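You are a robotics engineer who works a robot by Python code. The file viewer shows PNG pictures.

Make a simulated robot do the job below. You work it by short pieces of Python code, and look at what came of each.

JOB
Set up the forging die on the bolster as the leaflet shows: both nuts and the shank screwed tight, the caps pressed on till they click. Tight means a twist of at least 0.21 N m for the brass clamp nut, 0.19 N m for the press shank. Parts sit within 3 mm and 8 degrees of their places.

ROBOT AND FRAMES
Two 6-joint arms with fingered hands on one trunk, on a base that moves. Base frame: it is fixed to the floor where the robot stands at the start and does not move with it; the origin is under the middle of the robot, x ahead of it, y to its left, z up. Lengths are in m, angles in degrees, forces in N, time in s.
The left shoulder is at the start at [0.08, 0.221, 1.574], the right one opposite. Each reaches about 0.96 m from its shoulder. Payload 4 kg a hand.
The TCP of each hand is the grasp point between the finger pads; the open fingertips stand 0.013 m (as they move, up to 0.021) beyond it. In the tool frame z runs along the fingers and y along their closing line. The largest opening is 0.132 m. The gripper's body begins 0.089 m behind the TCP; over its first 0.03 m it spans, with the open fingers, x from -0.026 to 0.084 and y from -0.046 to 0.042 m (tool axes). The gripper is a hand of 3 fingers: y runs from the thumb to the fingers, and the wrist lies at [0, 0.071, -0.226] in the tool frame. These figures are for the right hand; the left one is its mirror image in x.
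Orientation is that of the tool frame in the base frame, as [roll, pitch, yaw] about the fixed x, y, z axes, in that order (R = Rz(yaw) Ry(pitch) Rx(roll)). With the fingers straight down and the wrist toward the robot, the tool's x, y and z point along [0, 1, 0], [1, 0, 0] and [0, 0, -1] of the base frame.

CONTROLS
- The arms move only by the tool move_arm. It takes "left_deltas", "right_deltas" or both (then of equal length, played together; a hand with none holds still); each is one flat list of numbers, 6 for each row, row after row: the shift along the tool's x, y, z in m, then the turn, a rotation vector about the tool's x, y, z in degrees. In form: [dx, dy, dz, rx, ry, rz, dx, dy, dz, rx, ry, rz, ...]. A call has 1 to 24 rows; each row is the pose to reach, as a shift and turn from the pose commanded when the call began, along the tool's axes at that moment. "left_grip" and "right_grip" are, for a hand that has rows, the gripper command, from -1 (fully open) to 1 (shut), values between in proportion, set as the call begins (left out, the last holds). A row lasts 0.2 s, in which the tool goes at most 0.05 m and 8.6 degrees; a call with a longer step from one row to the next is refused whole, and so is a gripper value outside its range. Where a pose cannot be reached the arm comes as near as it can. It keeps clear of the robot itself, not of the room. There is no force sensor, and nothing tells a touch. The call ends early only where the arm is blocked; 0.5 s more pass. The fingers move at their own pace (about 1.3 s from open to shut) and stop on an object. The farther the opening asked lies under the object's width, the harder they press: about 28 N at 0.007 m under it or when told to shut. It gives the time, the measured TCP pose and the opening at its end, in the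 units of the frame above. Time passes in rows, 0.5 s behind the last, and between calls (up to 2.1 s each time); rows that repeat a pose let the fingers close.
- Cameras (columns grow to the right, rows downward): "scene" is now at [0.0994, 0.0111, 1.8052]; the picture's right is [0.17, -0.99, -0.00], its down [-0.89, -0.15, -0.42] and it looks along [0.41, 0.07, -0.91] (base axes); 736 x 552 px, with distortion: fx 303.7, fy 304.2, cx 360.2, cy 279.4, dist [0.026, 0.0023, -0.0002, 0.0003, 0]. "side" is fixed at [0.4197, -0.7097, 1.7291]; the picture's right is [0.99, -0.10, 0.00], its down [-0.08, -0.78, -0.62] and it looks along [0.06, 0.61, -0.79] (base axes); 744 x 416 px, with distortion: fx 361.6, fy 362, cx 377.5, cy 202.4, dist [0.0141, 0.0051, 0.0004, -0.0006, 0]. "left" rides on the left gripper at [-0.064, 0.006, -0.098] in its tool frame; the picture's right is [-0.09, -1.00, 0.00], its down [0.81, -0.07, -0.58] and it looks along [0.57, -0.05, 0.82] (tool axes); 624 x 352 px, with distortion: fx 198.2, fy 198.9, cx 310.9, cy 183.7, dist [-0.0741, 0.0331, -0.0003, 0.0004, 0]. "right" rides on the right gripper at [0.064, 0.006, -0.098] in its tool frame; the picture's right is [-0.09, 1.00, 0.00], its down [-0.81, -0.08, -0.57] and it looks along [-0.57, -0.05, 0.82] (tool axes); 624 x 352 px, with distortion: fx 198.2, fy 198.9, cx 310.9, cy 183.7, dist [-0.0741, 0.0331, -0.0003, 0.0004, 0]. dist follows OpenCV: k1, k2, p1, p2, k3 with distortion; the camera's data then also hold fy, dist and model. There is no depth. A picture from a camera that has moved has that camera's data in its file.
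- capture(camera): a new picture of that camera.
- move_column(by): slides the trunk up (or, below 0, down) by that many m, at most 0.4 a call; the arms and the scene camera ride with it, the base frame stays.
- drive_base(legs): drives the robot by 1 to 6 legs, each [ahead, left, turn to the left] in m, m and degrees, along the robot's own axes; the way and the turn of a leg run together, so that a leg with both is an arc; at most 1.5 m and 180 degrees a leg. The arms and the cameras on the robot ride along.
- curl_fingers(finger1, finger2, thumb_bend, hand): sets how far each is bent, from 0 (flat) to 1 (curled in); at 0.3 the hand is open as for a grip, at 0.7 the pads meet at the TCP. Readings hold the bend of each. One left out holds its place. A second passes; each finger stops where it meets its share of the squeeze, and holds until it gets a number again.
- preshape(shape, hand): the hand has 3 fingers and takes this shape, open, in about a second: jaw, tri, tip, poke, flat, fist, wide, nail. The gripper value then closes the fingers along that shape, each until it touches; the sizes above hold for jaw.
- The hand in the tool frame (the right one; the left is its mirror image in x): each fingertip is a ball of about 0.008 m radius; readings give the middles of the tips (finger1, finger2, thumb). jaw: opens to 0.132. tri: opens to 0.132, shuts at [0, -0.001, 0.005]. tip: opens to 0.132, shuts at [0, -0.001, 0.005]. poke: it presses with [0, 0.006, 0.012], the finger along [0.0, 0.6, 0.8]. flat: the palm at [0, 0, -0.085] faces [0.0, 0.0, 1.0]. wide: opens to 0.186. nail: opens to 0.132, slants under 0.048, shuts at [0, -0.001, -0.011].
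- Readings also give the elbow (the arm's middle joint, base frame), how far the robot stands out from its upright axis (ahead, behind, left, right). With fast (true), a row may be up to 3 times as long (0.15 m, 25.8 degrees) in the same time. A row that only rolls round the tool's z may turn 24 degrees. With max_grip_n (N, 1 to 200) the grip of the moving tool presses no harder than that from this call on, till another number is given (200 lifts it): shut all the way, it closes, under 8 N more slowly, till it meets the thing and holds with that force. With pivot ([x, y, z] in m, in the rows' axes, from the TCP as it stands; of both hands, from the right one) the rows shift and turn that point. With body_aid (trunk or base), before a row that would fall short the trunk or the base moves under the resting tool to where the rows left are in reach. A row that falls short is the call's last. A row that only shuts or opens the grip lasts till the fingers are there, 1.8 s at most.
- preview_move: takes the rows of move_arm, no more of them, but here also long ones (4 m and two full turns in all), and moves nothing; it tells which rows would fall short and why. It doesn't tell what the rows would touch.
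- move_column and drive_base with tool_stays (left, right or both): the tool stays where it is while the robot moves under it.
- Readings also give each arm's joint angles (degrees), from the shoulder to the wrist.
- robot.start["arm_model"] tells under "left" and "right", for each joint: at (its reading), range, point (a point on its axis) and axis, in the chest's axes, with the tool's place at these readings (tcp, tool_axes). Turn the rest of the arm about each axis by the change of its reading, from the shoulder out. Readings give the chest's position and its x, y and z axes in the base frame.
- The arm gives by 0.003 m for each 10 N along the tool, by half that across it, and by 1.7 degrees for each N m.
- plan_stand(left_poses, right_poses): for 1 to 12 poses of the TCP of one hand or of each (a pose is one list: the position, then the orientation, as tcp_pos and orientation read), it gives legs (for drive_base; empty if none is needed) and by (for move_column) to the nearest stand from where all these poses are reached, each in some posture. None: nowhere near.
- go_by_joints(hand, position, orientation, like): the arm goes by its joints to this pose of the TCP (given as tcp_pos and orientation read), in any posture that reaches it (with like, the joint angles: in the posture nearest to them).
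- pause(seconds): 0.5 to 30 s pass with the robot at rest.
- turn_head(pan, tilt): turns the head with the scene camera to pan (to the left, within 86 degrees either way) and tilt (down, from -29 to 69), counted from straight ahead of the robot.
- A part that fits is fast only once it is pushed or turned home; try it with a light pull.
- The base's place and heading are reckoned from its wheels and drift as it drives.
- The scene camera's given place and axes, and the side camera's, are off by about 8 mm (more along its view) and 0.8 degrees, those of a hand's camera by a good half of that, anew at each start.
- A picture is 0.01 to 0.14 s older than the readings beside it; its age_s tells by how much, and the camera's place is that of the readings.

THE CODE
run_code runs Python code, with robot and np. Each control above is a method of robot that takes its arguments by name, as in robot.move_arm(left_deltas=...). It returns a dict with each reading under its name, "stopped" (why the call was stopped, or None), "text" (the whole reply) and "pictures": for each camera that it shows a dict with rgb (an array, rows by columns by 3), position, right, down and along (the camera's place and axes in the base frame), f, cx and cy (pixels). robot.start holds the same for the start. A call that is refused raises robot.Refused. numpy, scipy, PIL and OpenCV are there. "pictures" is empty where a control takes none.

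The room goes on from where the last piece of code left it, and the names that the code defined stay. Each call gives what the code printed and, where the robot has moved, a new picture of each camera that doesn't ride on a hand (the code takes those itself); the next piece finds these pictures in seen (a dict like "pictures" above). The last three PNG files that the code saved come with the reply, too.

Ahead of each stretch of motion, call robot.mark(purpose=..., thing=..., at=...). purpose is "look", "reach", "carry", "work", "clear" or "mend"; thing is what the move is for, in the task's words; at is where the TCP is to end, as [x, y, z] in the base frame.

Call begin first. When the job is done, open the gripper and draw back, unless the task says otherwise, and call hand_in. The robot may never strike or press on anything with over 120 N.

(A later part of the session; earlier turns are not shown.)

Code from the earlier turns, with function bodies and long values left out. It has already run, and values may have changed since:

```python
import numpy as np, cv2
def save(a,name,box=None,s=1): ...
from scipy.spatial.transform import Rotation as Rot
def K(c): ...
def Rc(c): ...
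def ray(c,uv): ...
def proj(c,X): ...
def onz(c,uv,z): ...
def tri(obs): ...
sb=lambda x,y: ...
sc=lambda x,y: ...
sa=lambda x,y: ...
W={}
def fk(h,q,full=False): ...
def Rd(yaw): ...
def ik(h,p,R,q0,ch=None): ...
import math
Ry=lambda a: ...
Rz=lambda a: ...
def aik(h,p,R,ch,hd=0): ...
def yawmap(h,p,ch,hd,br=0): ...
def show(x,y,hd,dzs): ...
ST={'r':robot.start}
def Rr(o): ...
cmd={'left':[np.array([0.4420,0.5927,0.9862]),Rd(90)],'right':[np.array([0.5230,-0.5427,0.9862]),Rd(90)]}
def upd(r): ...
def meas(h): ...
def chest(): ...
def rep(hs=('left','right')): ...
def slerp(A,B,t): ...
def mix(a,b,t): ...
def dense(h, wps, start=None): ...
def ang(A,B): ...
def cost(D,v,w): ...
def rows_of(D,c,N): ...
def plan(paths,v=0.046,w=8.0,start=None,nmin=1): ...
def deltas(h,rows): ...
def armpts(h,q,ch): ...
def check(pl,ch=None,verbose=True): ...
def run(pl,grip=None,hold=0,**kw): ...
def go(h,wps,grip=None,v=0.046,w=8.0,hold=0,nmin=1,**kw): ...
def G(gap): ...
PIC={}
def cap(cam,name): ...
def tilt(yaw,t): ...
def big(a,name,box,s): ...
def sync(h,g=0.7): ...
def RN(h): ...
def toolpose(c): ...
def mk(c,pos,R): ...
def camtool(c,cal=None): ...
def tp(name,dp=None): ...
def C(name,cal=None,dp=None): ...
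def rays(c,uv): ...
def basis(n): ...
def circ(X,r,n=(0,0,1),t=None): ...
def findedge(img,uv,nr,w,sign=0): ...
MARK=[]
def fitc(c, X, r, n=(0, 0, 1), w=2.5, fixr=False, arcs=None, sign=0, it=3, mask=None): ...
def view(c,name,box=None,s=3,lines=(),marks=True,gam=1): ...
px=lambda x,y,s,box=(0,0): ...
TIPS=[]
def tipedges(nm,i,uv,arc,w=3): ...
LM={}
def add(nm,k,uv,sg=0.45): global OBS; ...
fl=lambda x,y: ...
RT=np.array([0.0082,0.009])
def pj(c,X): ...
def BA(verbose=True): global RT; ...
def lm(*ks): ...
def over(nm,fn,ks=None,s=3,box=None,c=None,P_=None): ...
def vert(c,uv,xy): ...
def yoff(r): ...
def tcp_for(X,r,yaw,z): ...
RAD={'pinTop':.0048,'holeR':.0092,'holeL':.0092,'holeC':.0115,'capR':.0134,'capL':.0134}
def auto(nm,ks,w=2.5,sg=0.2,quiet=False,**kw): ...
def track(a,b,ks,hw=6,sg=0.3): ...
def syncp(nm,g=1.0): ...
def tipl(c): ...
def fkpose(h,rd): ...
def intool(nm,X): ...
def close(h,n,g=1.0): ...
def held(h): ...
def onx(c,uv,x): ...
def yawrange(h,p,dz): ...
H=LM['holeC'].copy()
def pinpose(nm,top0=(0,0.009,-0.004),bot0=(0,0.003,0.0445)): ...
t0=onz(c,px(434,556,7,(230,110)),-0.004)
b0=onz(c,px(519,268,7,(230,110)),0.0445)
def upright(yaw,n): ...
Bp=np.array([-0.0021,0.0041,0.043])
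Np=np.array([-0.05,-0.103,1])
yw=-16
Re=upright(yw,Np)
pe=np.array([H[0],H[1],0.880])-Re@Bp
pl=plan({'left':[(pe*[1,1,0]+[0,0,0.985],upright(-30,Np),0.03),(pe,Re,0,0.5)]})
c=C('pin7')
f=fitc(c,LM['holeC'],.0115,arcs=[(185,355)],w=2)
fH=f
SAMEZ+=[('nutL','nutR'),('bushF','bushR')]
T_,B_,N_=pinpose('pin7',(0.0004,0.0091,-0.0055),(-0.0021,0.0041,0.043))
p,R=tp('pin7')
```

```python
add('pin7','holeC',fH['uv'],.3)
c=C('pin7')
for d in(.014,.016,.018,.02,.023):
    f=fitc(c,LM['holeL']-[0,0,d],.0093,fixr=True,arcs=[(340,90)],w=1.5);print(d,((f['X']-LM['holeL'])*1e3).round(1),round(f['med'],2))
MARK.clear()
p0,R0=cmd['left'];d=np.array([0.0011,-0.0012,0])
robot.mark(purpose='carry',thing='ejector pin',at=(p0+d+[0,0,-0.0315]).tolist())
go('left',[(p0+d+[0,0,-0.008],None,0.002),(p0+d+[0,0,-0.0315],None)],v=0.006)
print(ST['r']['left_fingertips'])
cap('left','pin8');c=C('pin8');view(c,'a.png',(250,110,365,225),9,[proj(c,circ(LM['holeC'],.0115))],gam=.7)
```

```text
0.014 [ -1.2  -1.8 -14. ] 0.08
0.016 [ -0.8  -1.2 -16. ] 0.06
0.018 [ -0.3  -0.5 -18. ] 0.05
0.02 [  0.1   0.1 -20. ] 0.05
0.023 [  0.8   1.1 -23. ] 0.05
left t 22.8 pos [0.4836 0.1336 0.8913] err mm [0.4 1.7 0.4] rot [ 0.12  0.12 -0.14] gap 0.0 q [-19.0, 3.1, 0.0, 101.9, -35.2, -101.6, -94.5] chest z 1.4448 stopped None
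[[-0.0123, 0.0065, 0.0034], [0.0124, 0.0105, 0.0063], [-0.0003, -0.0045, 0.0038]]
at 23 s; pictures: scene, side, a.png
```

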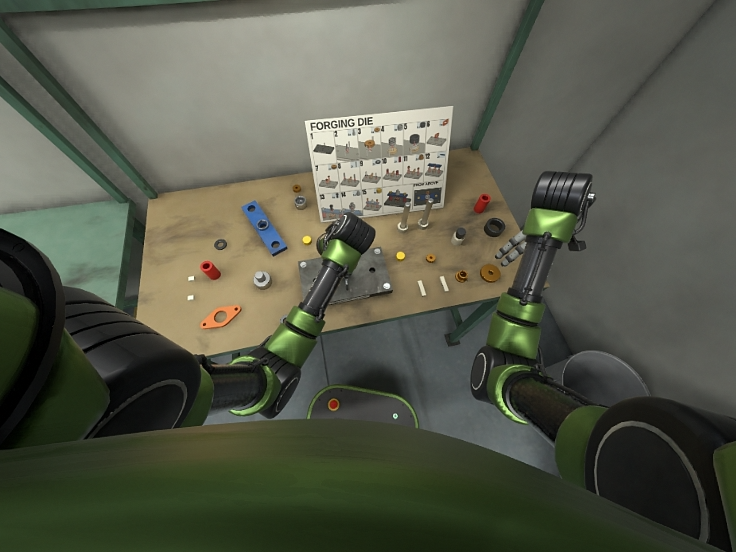

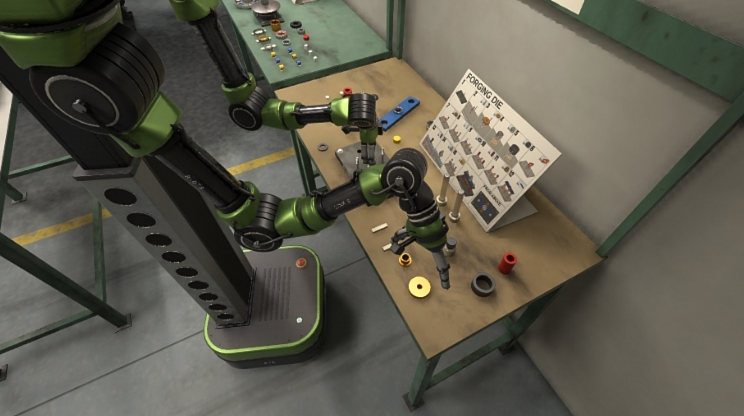

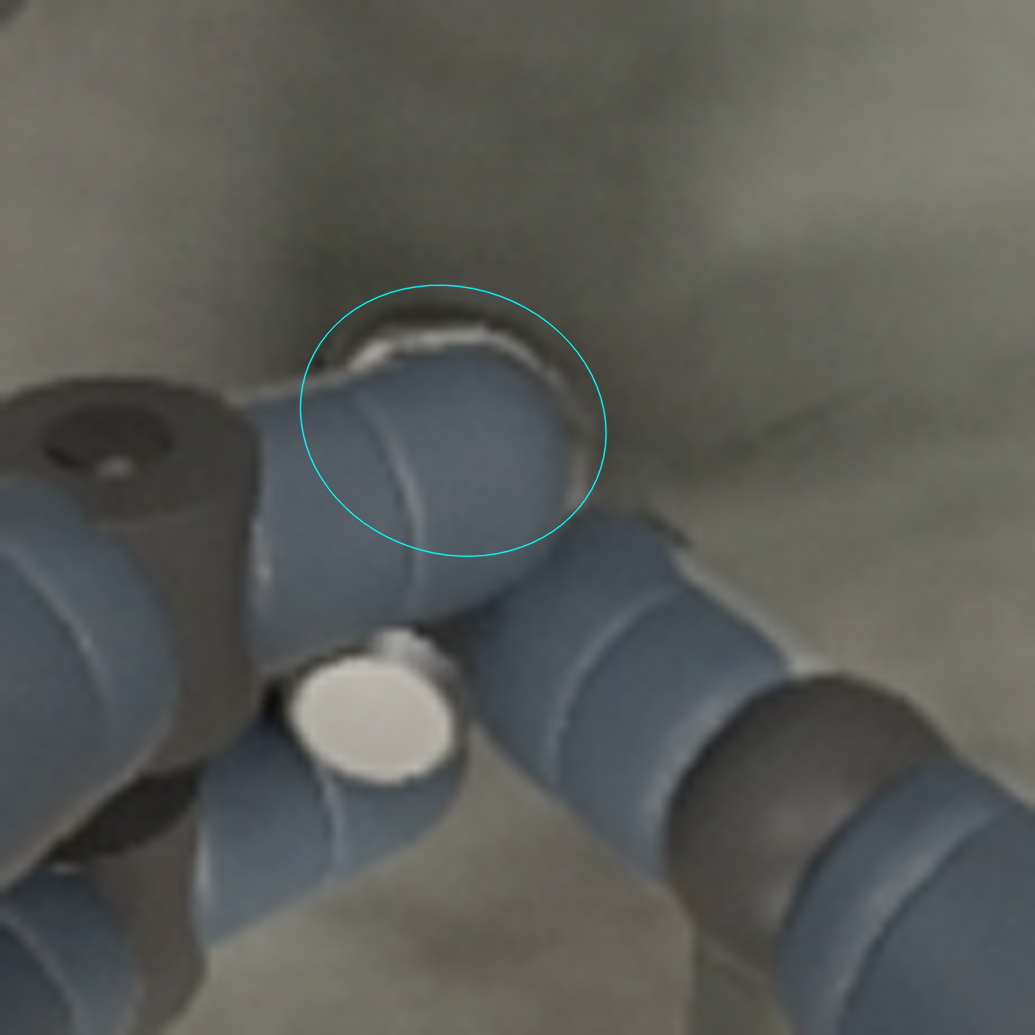

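```python
p0,R0=cmd['left']
go('left',[(p0+[0,0,-0.0025],None)],v=0.006)
robot.mark(purpose='clear',thing='ejector pin',at=cmd['left'][0].tolist())
close('left',8,G(0.035))
cap('left','pin9');c=C('pin9');view(c,'a.png',(250,110,365,225),9,[proj(c,circ(LM['holeC'],.0115)),proj(c,circ(LM['holeC']+[0,0,0.0287],.0048))],gam=.7)
```

```text
left t 23.3 pos [0.4832 0.1322 0.8885] err mm [0.  0.3 0.1] rot [ 0.21  0.09 -0.14] gap 0.0 q [-19.1, 3.1, 0.0, 101.6, -35.2, -101.4, -94.3] chest z 1.4448 stopped None
left t 24.5 pos [0.4831 0.1326 0.8884] err mm [-0.1  0.7 -0. ] rot [ 0.12  0.12 -0.14] gap 0.0355 q [-19.0, 3.0, 0.0, 101.7, -35.1, -101.4, -94.3] chest z 1.4448 stopped None
tips [[-0.0123, 0.0257, 0.0047], [0.0128, 0.0253, 0.0052], [-0.0006, -0.0264, 0.0037]] [0.59, 0.59, 0.59]
at 25 s; pictures: scene, side, a.png
```

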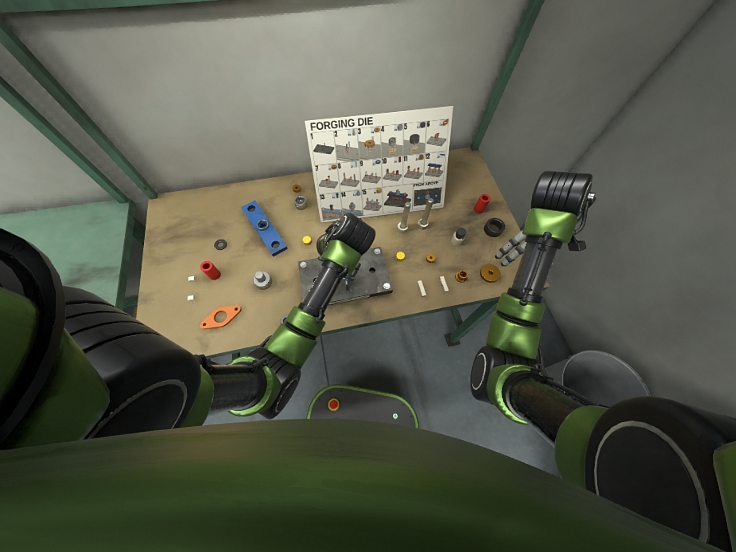

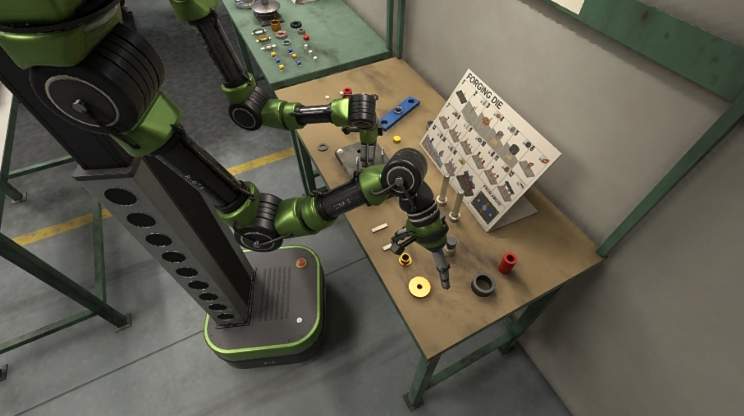

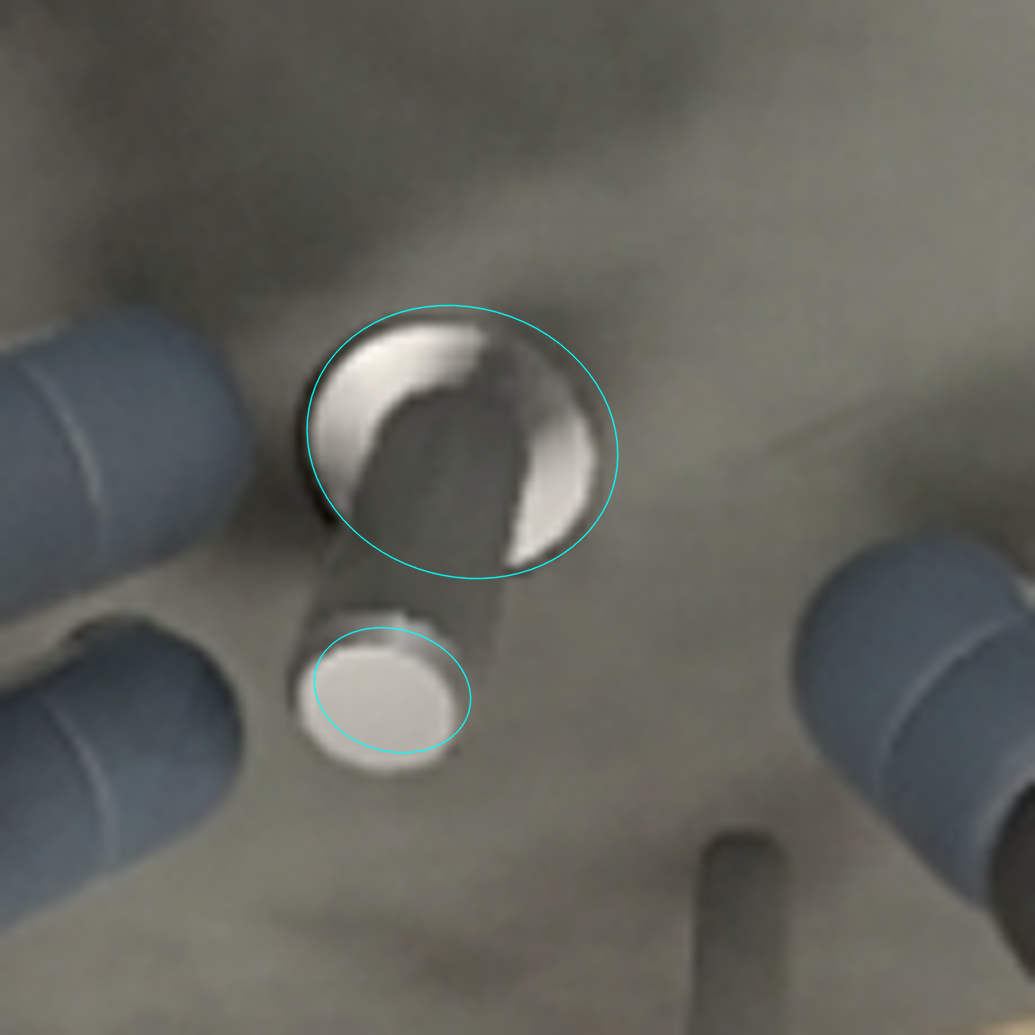

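```python
cap('right','r3');c=C('r3')
f=fitc(c,LM['disc'],.031,w=3);print('disc',f);add('r3','disc',f['uv'],.2);rd=f['r']
f=fitc(c,LM['disc'],.007);print('hole',f)
f=fitc(c,LM['ringtop'],.021);print('ring in',f)
f=fitc(c,LM['ringtop'],.029);print('ring out',f)
f=fitc(c,LM['nutR'],.014);print('nut',f)
view(c,'a.png',(230,80,440,270),6,gam=.8)
for n in('r1','r2'):
    f=fitc(C(n),LM['disc'],.031,w=3);add(n,'disc',f['uv'],.2)
MARK.clear()
TZ=0.8425
c=C('pin7');X=LM['disc']
view(c,'b.png',(15,180,185,300),9,[proj(c,circ(X,rd)),proj(c,circ([X[0],X[1],TZ],rd))],gam=.8)
X=LM['die'];f=fitc(c,X,.02);print('die',f)
view(c,'c.png',(440,250,530,320),12,[proj(c,circ([X[0],X[1],TZ],f['r']))],gam=.8)
```

```text
disc {'X': array([ 0.5717, -0.3101,  0.8519]), 'r': np.float64(0.02879028923874925), 'uv': array([319.9061, 119.953 ]), 'med': 0.062219418746695634, 'n': 72}
hole {'X': array([ 0.5717, -0.3101,  0.8519]), 'r': np.float64(0.007209825132429935), 'uv': array([319.9199, 119.9303]), 'med': 0.06056735590287381, 'n': 72}
ring in {'X': array([ 0.7382, -0.3228,  0.8679]), 'r': np.float64(0.02059628994257978), 'uv': array([264.3805, 203.8431]), 'med': 0.2459202952182097, 'n': 71}
ring out {'X': array([ 0.7389, -0.3228,  0.8679]), 'r': np.float64(0.029315392096188962), 'uv': array([264.2132, 204.1428]), 'med': 0.11074600234824539, 'n': 71}
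nut {'X': array([ 0.5913, -0.1275,  0.8546]), 'r': np.float64(0.013501894567943477), 'uv': array([406.3524, 184.2637]), 'med': 0.09652659616941725, 'n': 72}
die {'X': array([0.7216, 0.3204, 0.8696]), 'r': np.float64(0.0171110863154082), 'uv': array([482.2208, 289.8065]), 'med': 0.2898159524057132, 'n': 67}
at 25 s; pictures: a.png, b.png, c.png
```

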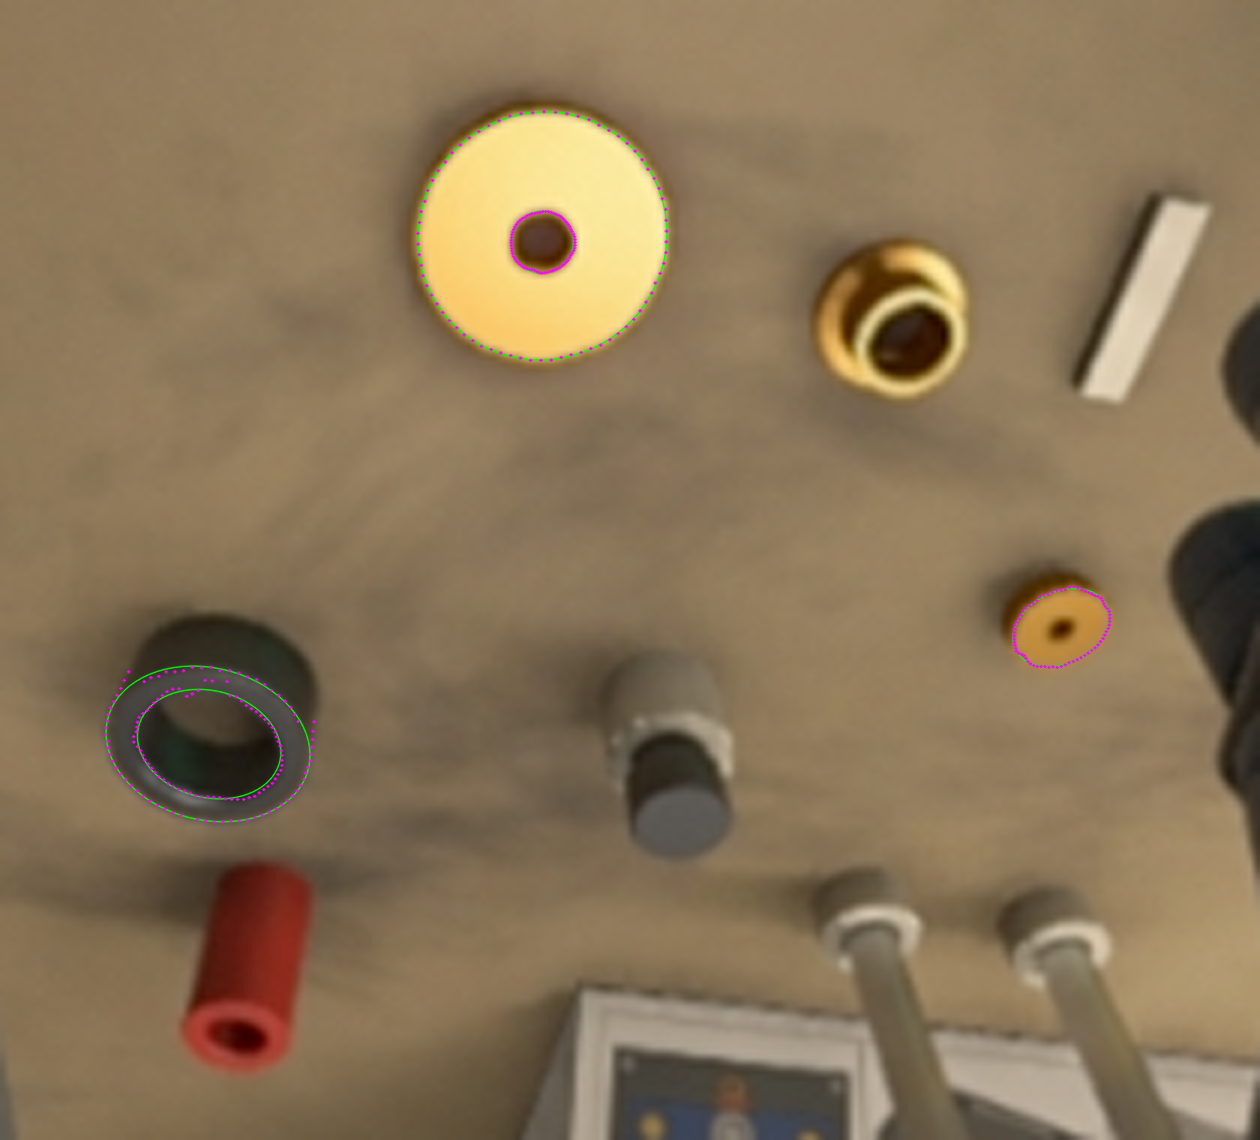

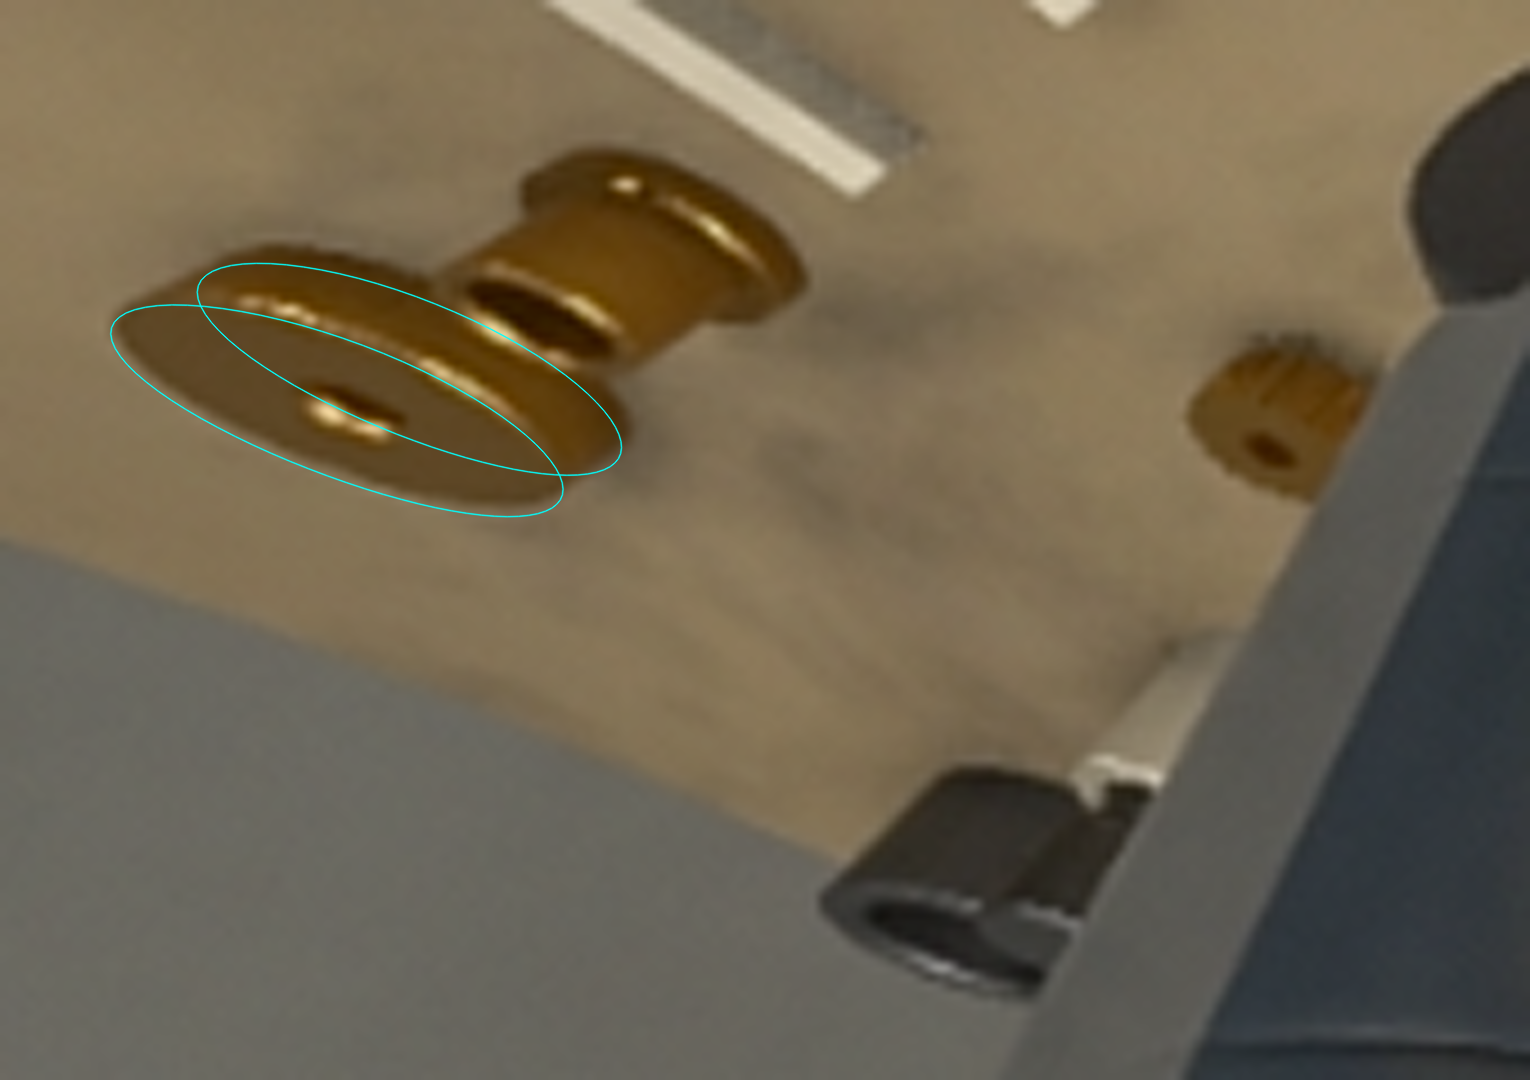

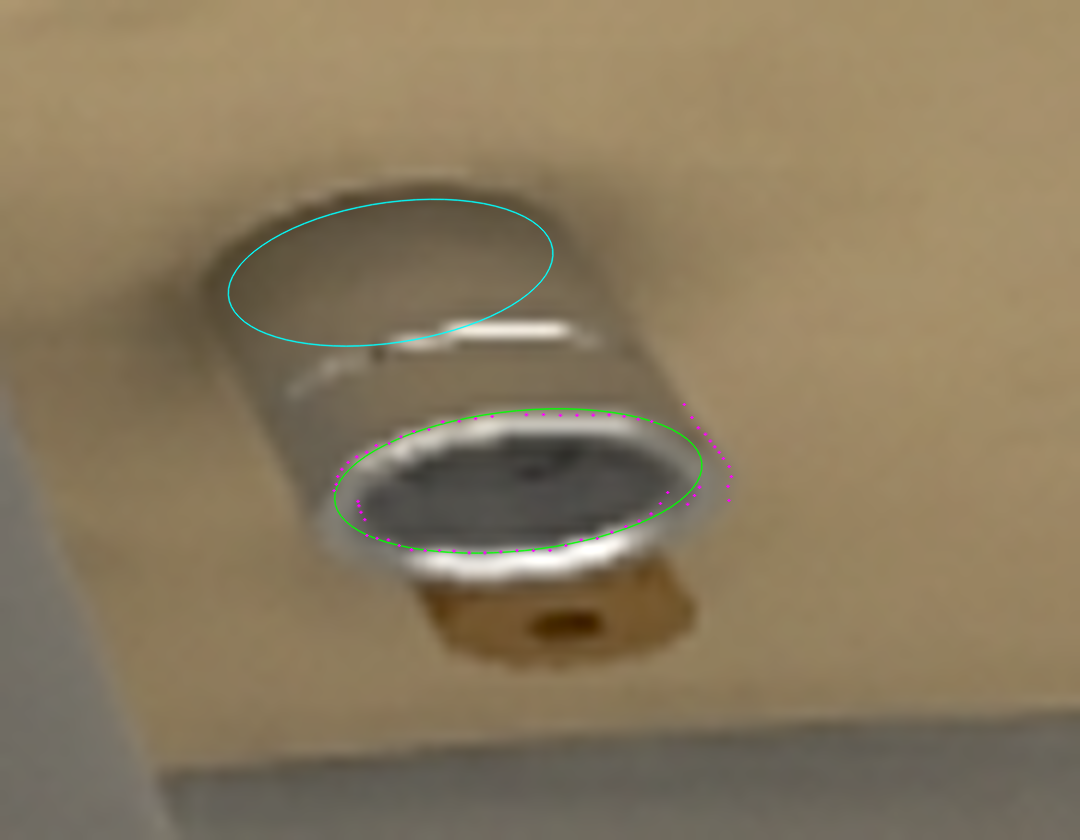

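```python
def segd(a,b,c,d):
    t=np.linspace(0,1,15)[:,None];A=a+(b-a)*t;B=c+(d-c)*t;return np.linalg.norm(A[:,None]-B[None],axis=2).min()
def chain(h,p,R,ch=None):
    ch=chest() if ch is None else ch;q=aik(h,p,R,ch)[0][0];pts=armpts(h,q,ch)
    return [pts[1],pts[3],pts[5],p+R@[0,0,-0.14],p+R@[0,0,-0.03]]
def armgap(L,Rr_):
    a=chain('left',*L);b=chain('right',*Rr_);return min(segd(a[i],a[i+1],b[j],b[j+1]) for i in range(4) for j in range(4))
def gaps(pl):
    N=len(next(iter(pl.values())));return round(min(armgap(pl['left'][i] if 'left' in pl else cmd['left'],pl['right'][i] if 'right' in pl else cmd['right']) for i in range(N)),3)
BA(False);syncp('r3',0.8)
waitL=np.array([0.60,0.49,0.96])
print('gap',armgap((waitL,Rd(-35)),(np.array([.48,.125,.95]),Rd(225))),armgap((waitL,Rd(-35)),(np.array([.48,.125,.88]),Rd(225))))
pg=tcp_for(LM['disc'],0.0295,225,0.875)
p0,R0=cmd['left']
pl=plan({'left':[(p0+[0,0,0.075],upright(-22,Np),0.015,0.6),(waitL,-35)],'right':[(pg+[0,0,0.05],225,0.03),(pg,225,0,0.5)]});check(pl);print(gaps(pl))
robot.mark(purpose='reach',thing='bronze disc',at=pg.tolist())
run(pl,{'right':G(0.08)});rep()
cap('left','w1');cap('right','d1')
c=C('d1');X=LM['disc'];view(c,'a.png',(190,90,450,260),6,[proj(c,circ(X,.0288)),proj(c,circ(X,.0072)),proj(c,circ([X[0],X[1],TZ],.0295))]+tipl(c),gam=.8)
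over('w1','b.png')
```

```text
gap 0.18621418464763825 0.18721317352756284
left 12 rows; margins [13, 10, 8, 11, 16, 20, 24, 28, 32, 29, 25, 23] max jump 6 end q [  24.   24.    0.   83.  -20.  -73. -149.] elbow z min 1.074
right 12 rows; margins [22, 25, 28, 31, 31, 31, 32, 33, 33, 34, 35, 35] max jump 3 end q [   5.   10.    0.   89.  -26.  -69. -137.] elbow z min 1.082
0.352
left t 28.2 pos [0.6031 0.49   0.9616] err mm [3.1 0.  1.6] rot [ 0.2   0.11 -0.2 ] gap 0.0356 q [23.6, 23.7, 0.0, 84.6, -20.5, -73.6, -149.2] chest z 1.4445 stopped None
right t 28.2 pos [ 0.5725 -0.3096  0.8752] err mm [0.1 1.3 0.2] rot [ 0.07  0.07 -0.1 ] gap 0.0804 q [5.2, 9.3, 0.0, 90.5, -26.1, -69.1, -137.4] chest z 1.4445 stopped None
at 28 s; pictures: scene, side, a.png, b.png
```

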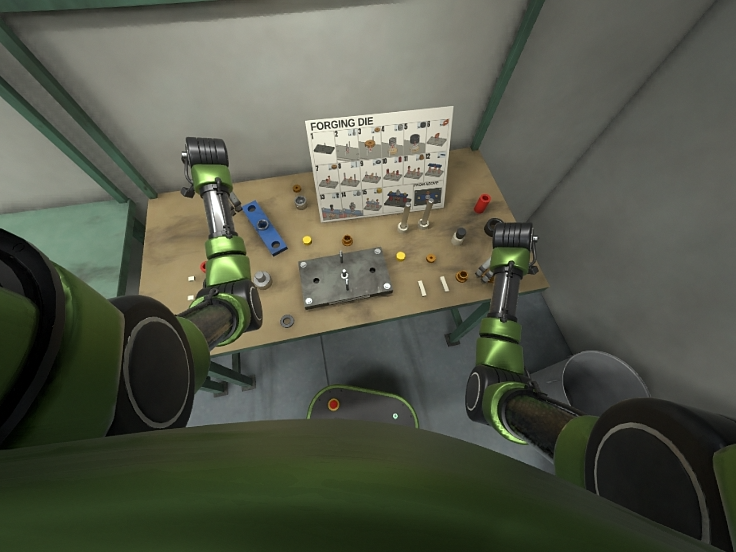

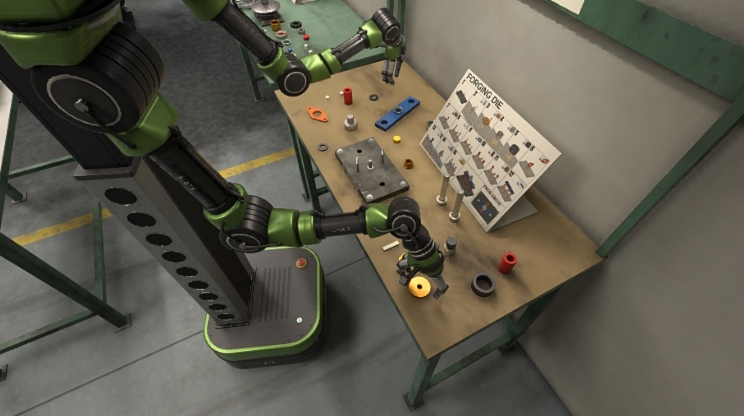

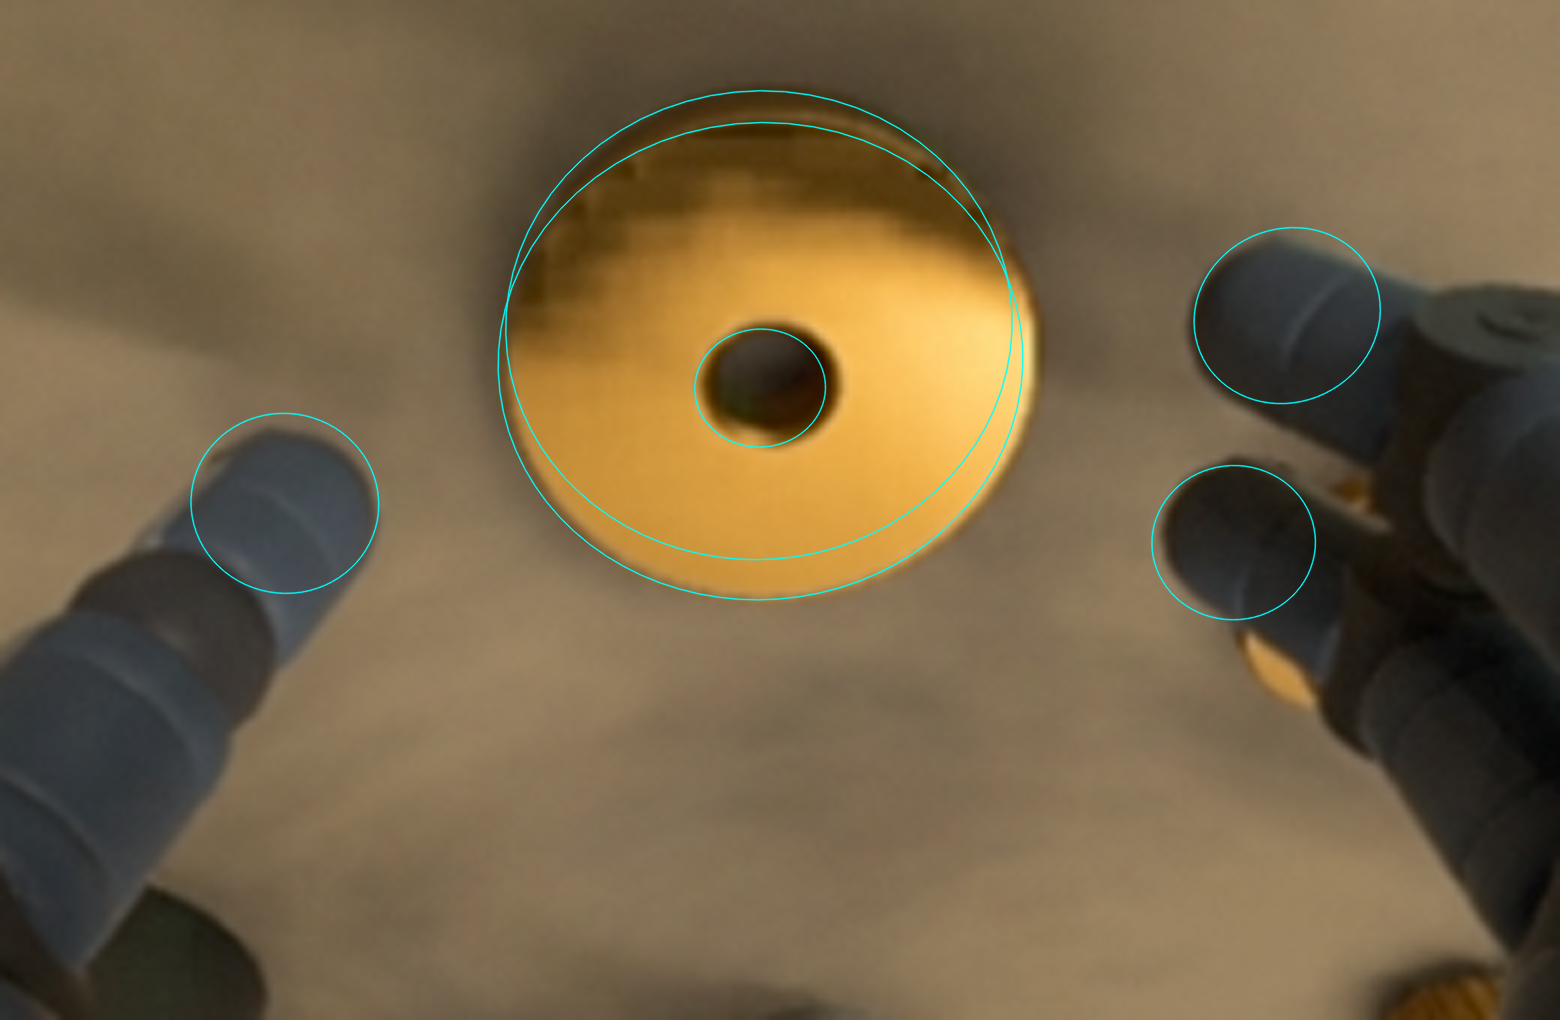

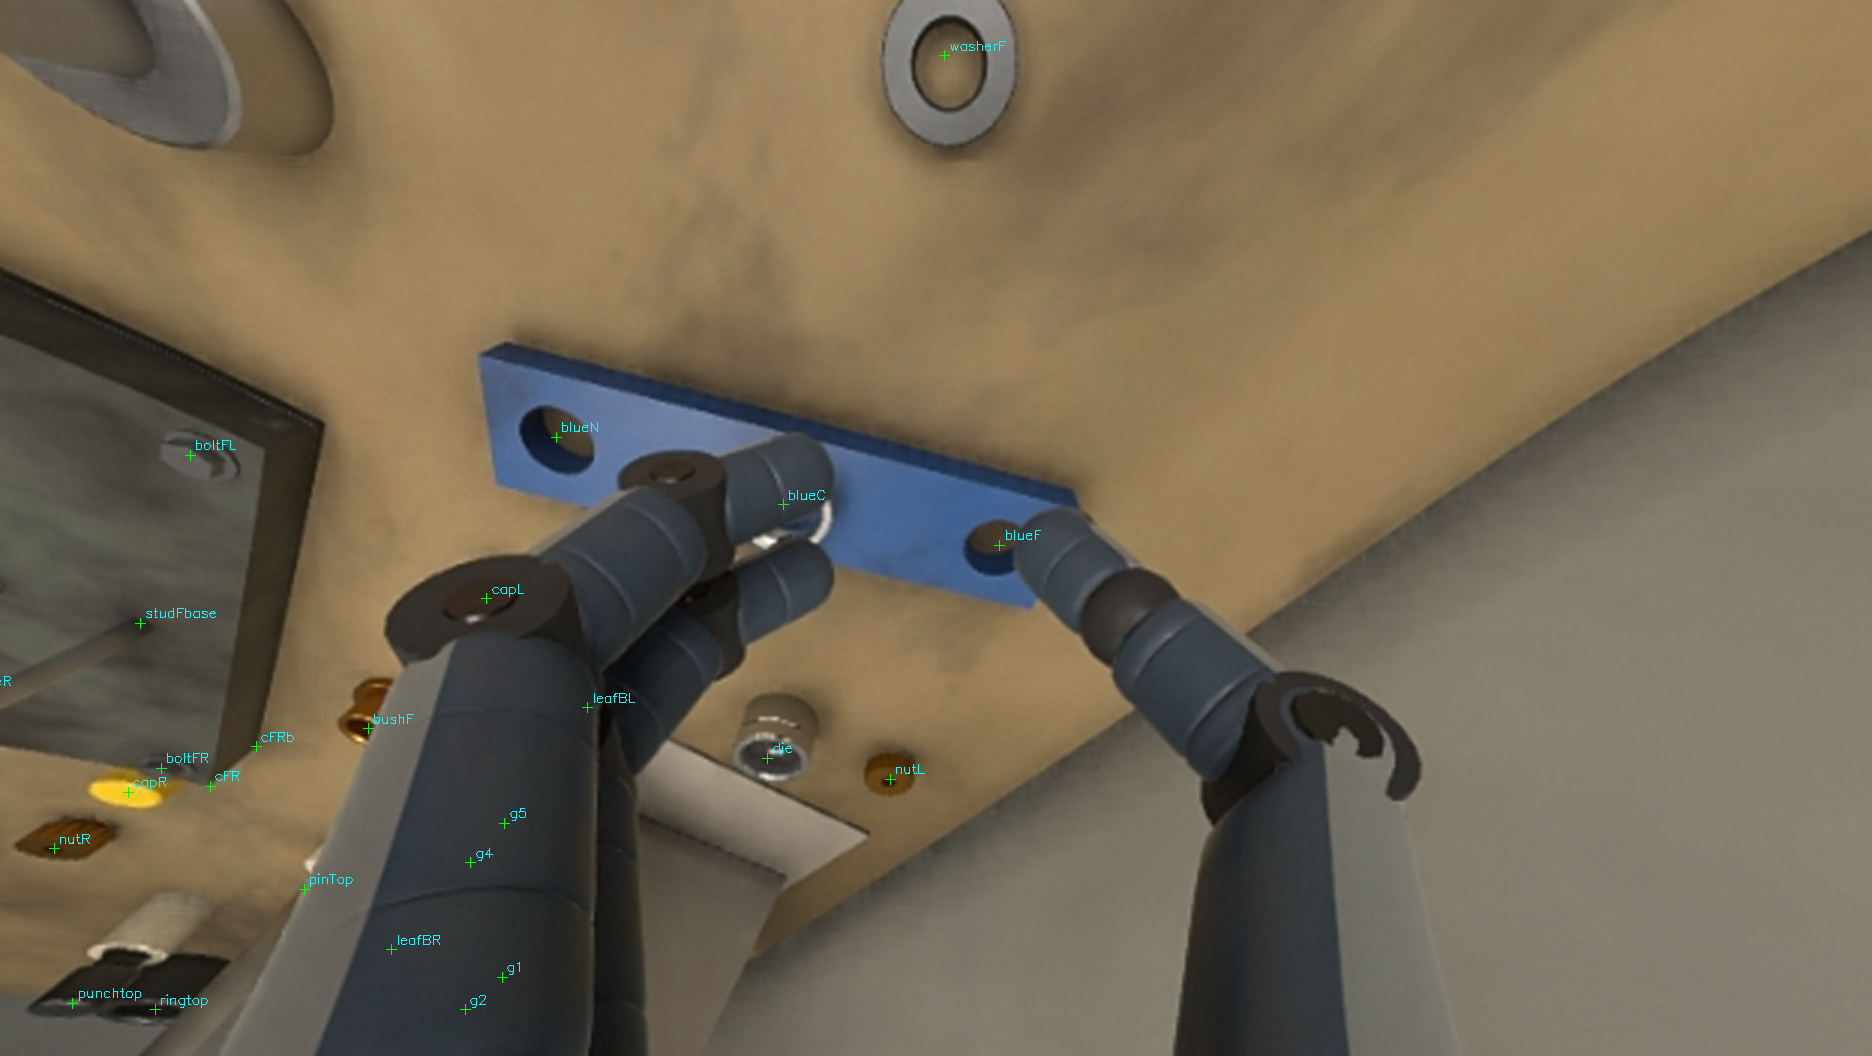

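```python
def nomtips(h,gap):
    s=1 if h=='right' else -1;return [np.array([s*.0121,gap/2+.008,.005]),np.array([-s*.0121,gap/2+.008,.005]),np.array([0,-gap/2-.0089,.0037])]
def tipauto(nm,gap):
    c=camtool(PIC[nm]);h=c['cam'];arcs=[(290,70),(270,60),(160,290)] if h=='left' else [(120,250),(120,270),(250,20)]
    for t,a,r in zip(nomtips(h,gap),arcs,(RT[0],RT[0],RT[1])):
        f=fitc(c,t,r,t-c['position'],w=2.5,fixr=True,arcs=[a]);TIPS.append((nm,t,MARK[-1][1][::2]));print(nm,((f['X']-t)*1e3).round(1),round(f['med'],2))
TIPS=[(nm,nomtips(PIC[nm]['cam'],0.05 if nm=='pin1' else 0.132)[i%3],e) for i,(nm,t,e) in enumerate(TIPS)]
tipauto('d1',0.08);tipauto('w1',0.035);MARK.clear()
c=C('d1');f=fitc(c,LM['disc'],.0072,w=3);print(f);add('d1','disc',f['uv'],.2)
f=fitc(c,f['X'],.0295,arcs=[(340,200)]);print('outer',f)
view(c,'a.png',None,3,gam=.8)
RAD.update(washerF=.0176,blueN=.012,blueF=.012,nutL=.0135,nutR=.0135,die=.0195)
auto('w1',['washerF'],w=4);auto('w1',['blueN']);auto('w1',['blueF'],arcs=[(60,290)],sg=.4);auto('left0',['washerF'],w=3);MARK.clear()
for k,uv,sg in[('die',(770,756),.6),('nutL',(890,778),.5),('nutR',(53,846),.9),('capR',(127,792),.7),('bushF',(362,728),.8),('boltFL',(188,456),.9)]: add('w1',k,px(*uv,3),sg)
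add('w1','cFL',px(265,449,3),.5);add('pin7','cFL',px(1510,432,3),.5);LM['cFL']=onz(C('pin7'),px(1510,432,3),.8653)
SAMEZ+=[('cFL','holeC'),('cFR','holeC')]
BA();lm('disc','die','nutL','washerF','blueN','blueF','holeC','cFL')
print('table z',vert(C('w1'),px(324,424,3),LM['cFL']))
for n in('d1','w1'): print(n,(tp(n)[0]-PIC[n]['cmd'][0])*1e3,np.degrees(Rot.from_matrix(tp(n)[1]@PIC[n]['cmd'][1].T).as_rotvec()))
```

```text
d1 [-0.4  0.1 -0.3] 0.07
d1 [0.4 0.3 0.2] 0.07
d1 [-0.1  0.6  0.3] 0.08
w1 [ 0.1  0.2 -0.1] 0.11
w1 [-0.5  0.3  0.3] 0.08
w1 [-0.1 -0.2  0. ] 0.16
{'X': array([ 0.5707, -0.3095,  0.8522]), 'r': np.float64(0.007599211386758824), 'uv': array([317.9851, 153.9827]), 'med': 0.06227692590543421, 'n': 66}
outer {'X': array([ 0.5707, -0.3095,  0.8522]), 'r': np.float64(0.028780631574382234), 'uv': array([318.0054, 153.9797]), 'med': 0.08302409288812777, 'n': 45}
w1 washerF d mm [2.7 0. ] r 18.19 med 0.07 n 54
w1 blueN d mm [ 1.4 -0.8] r 13.37 med 0.07 n 72
w1 blueF d mm [ 1.2 -1.4] r 13.59 med 0.08 n 44
left0 washerF d mm [0.5 0.9] r 19.26 med 0.12 n 72
left [ 1.7 -4.6  4.4] [-0.3   0.01 -0.12] sd [0.2 0.2 0.3] [0.09 0.08 0.06]
right [-3.4  2.3  4.6] [-0.06 -0.21 -0.01] sd [0.3 0.3 0.4] [0.15 0.1  0.09]
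scene [-4.4  0.1 -5.6] [ 0.28  0.33 -0.05] sd [2.9 3.6 1.5] [0.22 0.18 0.13]
side [ -2.6  -1.6 -15.3] [0.17 0.09 0.04] sd [3.2 2.6 2.2] [0.12 0.16 0.12]
tips [0.0079 0.009 ]
disc [ 0.5714 -0.3102  0.8521] [0.5 0.4 0.9]
die [0.7279 0.323  0.8684] [1.  0.7 0.9]
nutL [0.7912 0.3544 0.8541] [1.1 0.8 0.7]
washerF [0.5315 0.5366 0.8449] [0.5 0.5 1.2]
blueN [0.554  0.3604 0.8576] [0.4 0.6 0.7]
blueF [0.6761 0.4784 0.8576] [0.7 0.6 0.7]
holeC [0.48   0.1247 0.8654] [0.4 0.5 0.5]
cFL [0.5026 0.2726 0.8654] [0.5 0.5 0.5]
table z 0.8420258900418356
d1 [-0.14    0.3906  0.0031] [ 0.0618 -0.0071 -0.0734]
w1 [ 1.2836 -0.3707  1.8459] [ 0.2453  0.1534 -0.1886]
at 28 s; pictures: a.png
```

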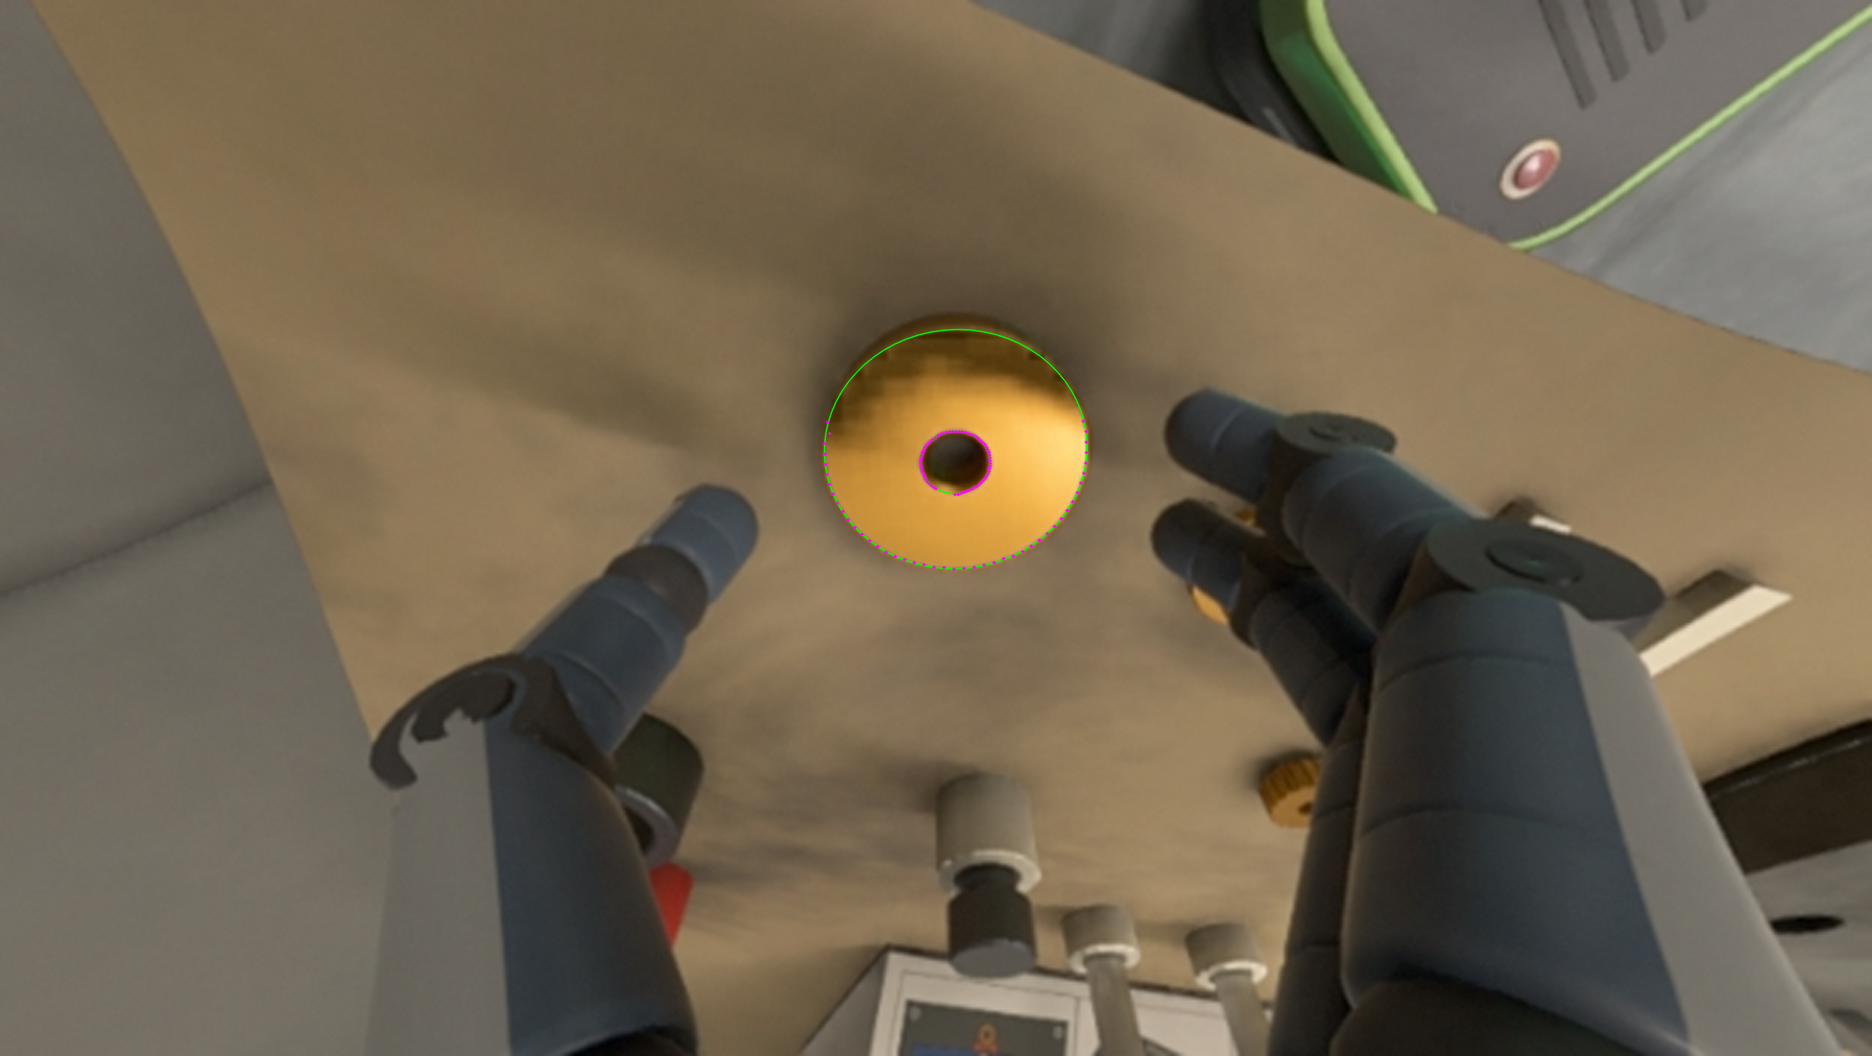

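```python
TZ=0.842
syncp('d1');syncp('w1',0.8)
pg=tcp_for(LM['disc'],0.0295,225,0.8548)
robot.mark(purpose='reach',thing='bronze disc',at=pg.tolist())
go('right',[(pg,225)],grip=G(0.07),v=0.01)
close('right',15);print(held('right'))
cap('right','d2');c=C('d2');X=LM['disc']
f=fitc(c,X,.0075,w=3);print(f,intool('d2',f['X']))
view(c,'a.png',(220,110,420,260),7,[proj(c,circ(X,.0288)),proj(c,circ([X[0],X[1],TZ],.0295))]+tipl(c),gam=.8)
```

```text
right t 29.6 pos [ 0.5729 -0.311   0.8544] err mm [ 0.8 -0.1 -0.4] rot [-0.07  0.07  0.4 ] gap 0.0694 q [5.3, 9.2, 0.0, 87.4, -26.5, -65.9, -136.4] chest z 1.4445 stopped None
right t 31.0 pos [ 0.573  -0.3109  0.8543] err mm [ 0.9  0.  -0.5] rot [-0.    0.14  0.4 ] gap 0.05 q [5.3, 9.2, 0.0, 87.3, -26.4, -65.9, -136.5] chest z 1.4445 stopped None
tips [[0.0113, 0.0342, 0.0045], [-0.0116, 0.0343, 0.0058], [0.0004, -0.0329, 0.0036]] [0.54, 0.55, 0.55]
[-0.0003  0.0023  0.0261]
{'X': array([ 0.5712, -0.3096,  0.8521]), 'r': np.float64(0.007630286457272103), 'uv': array([320.0872, 169.485 ]), 'med': 0.06024907388431712, 'n': 63} [0.0006 0.0016 0.0028]
at 31 s; pictures: scene, side, a.png
```

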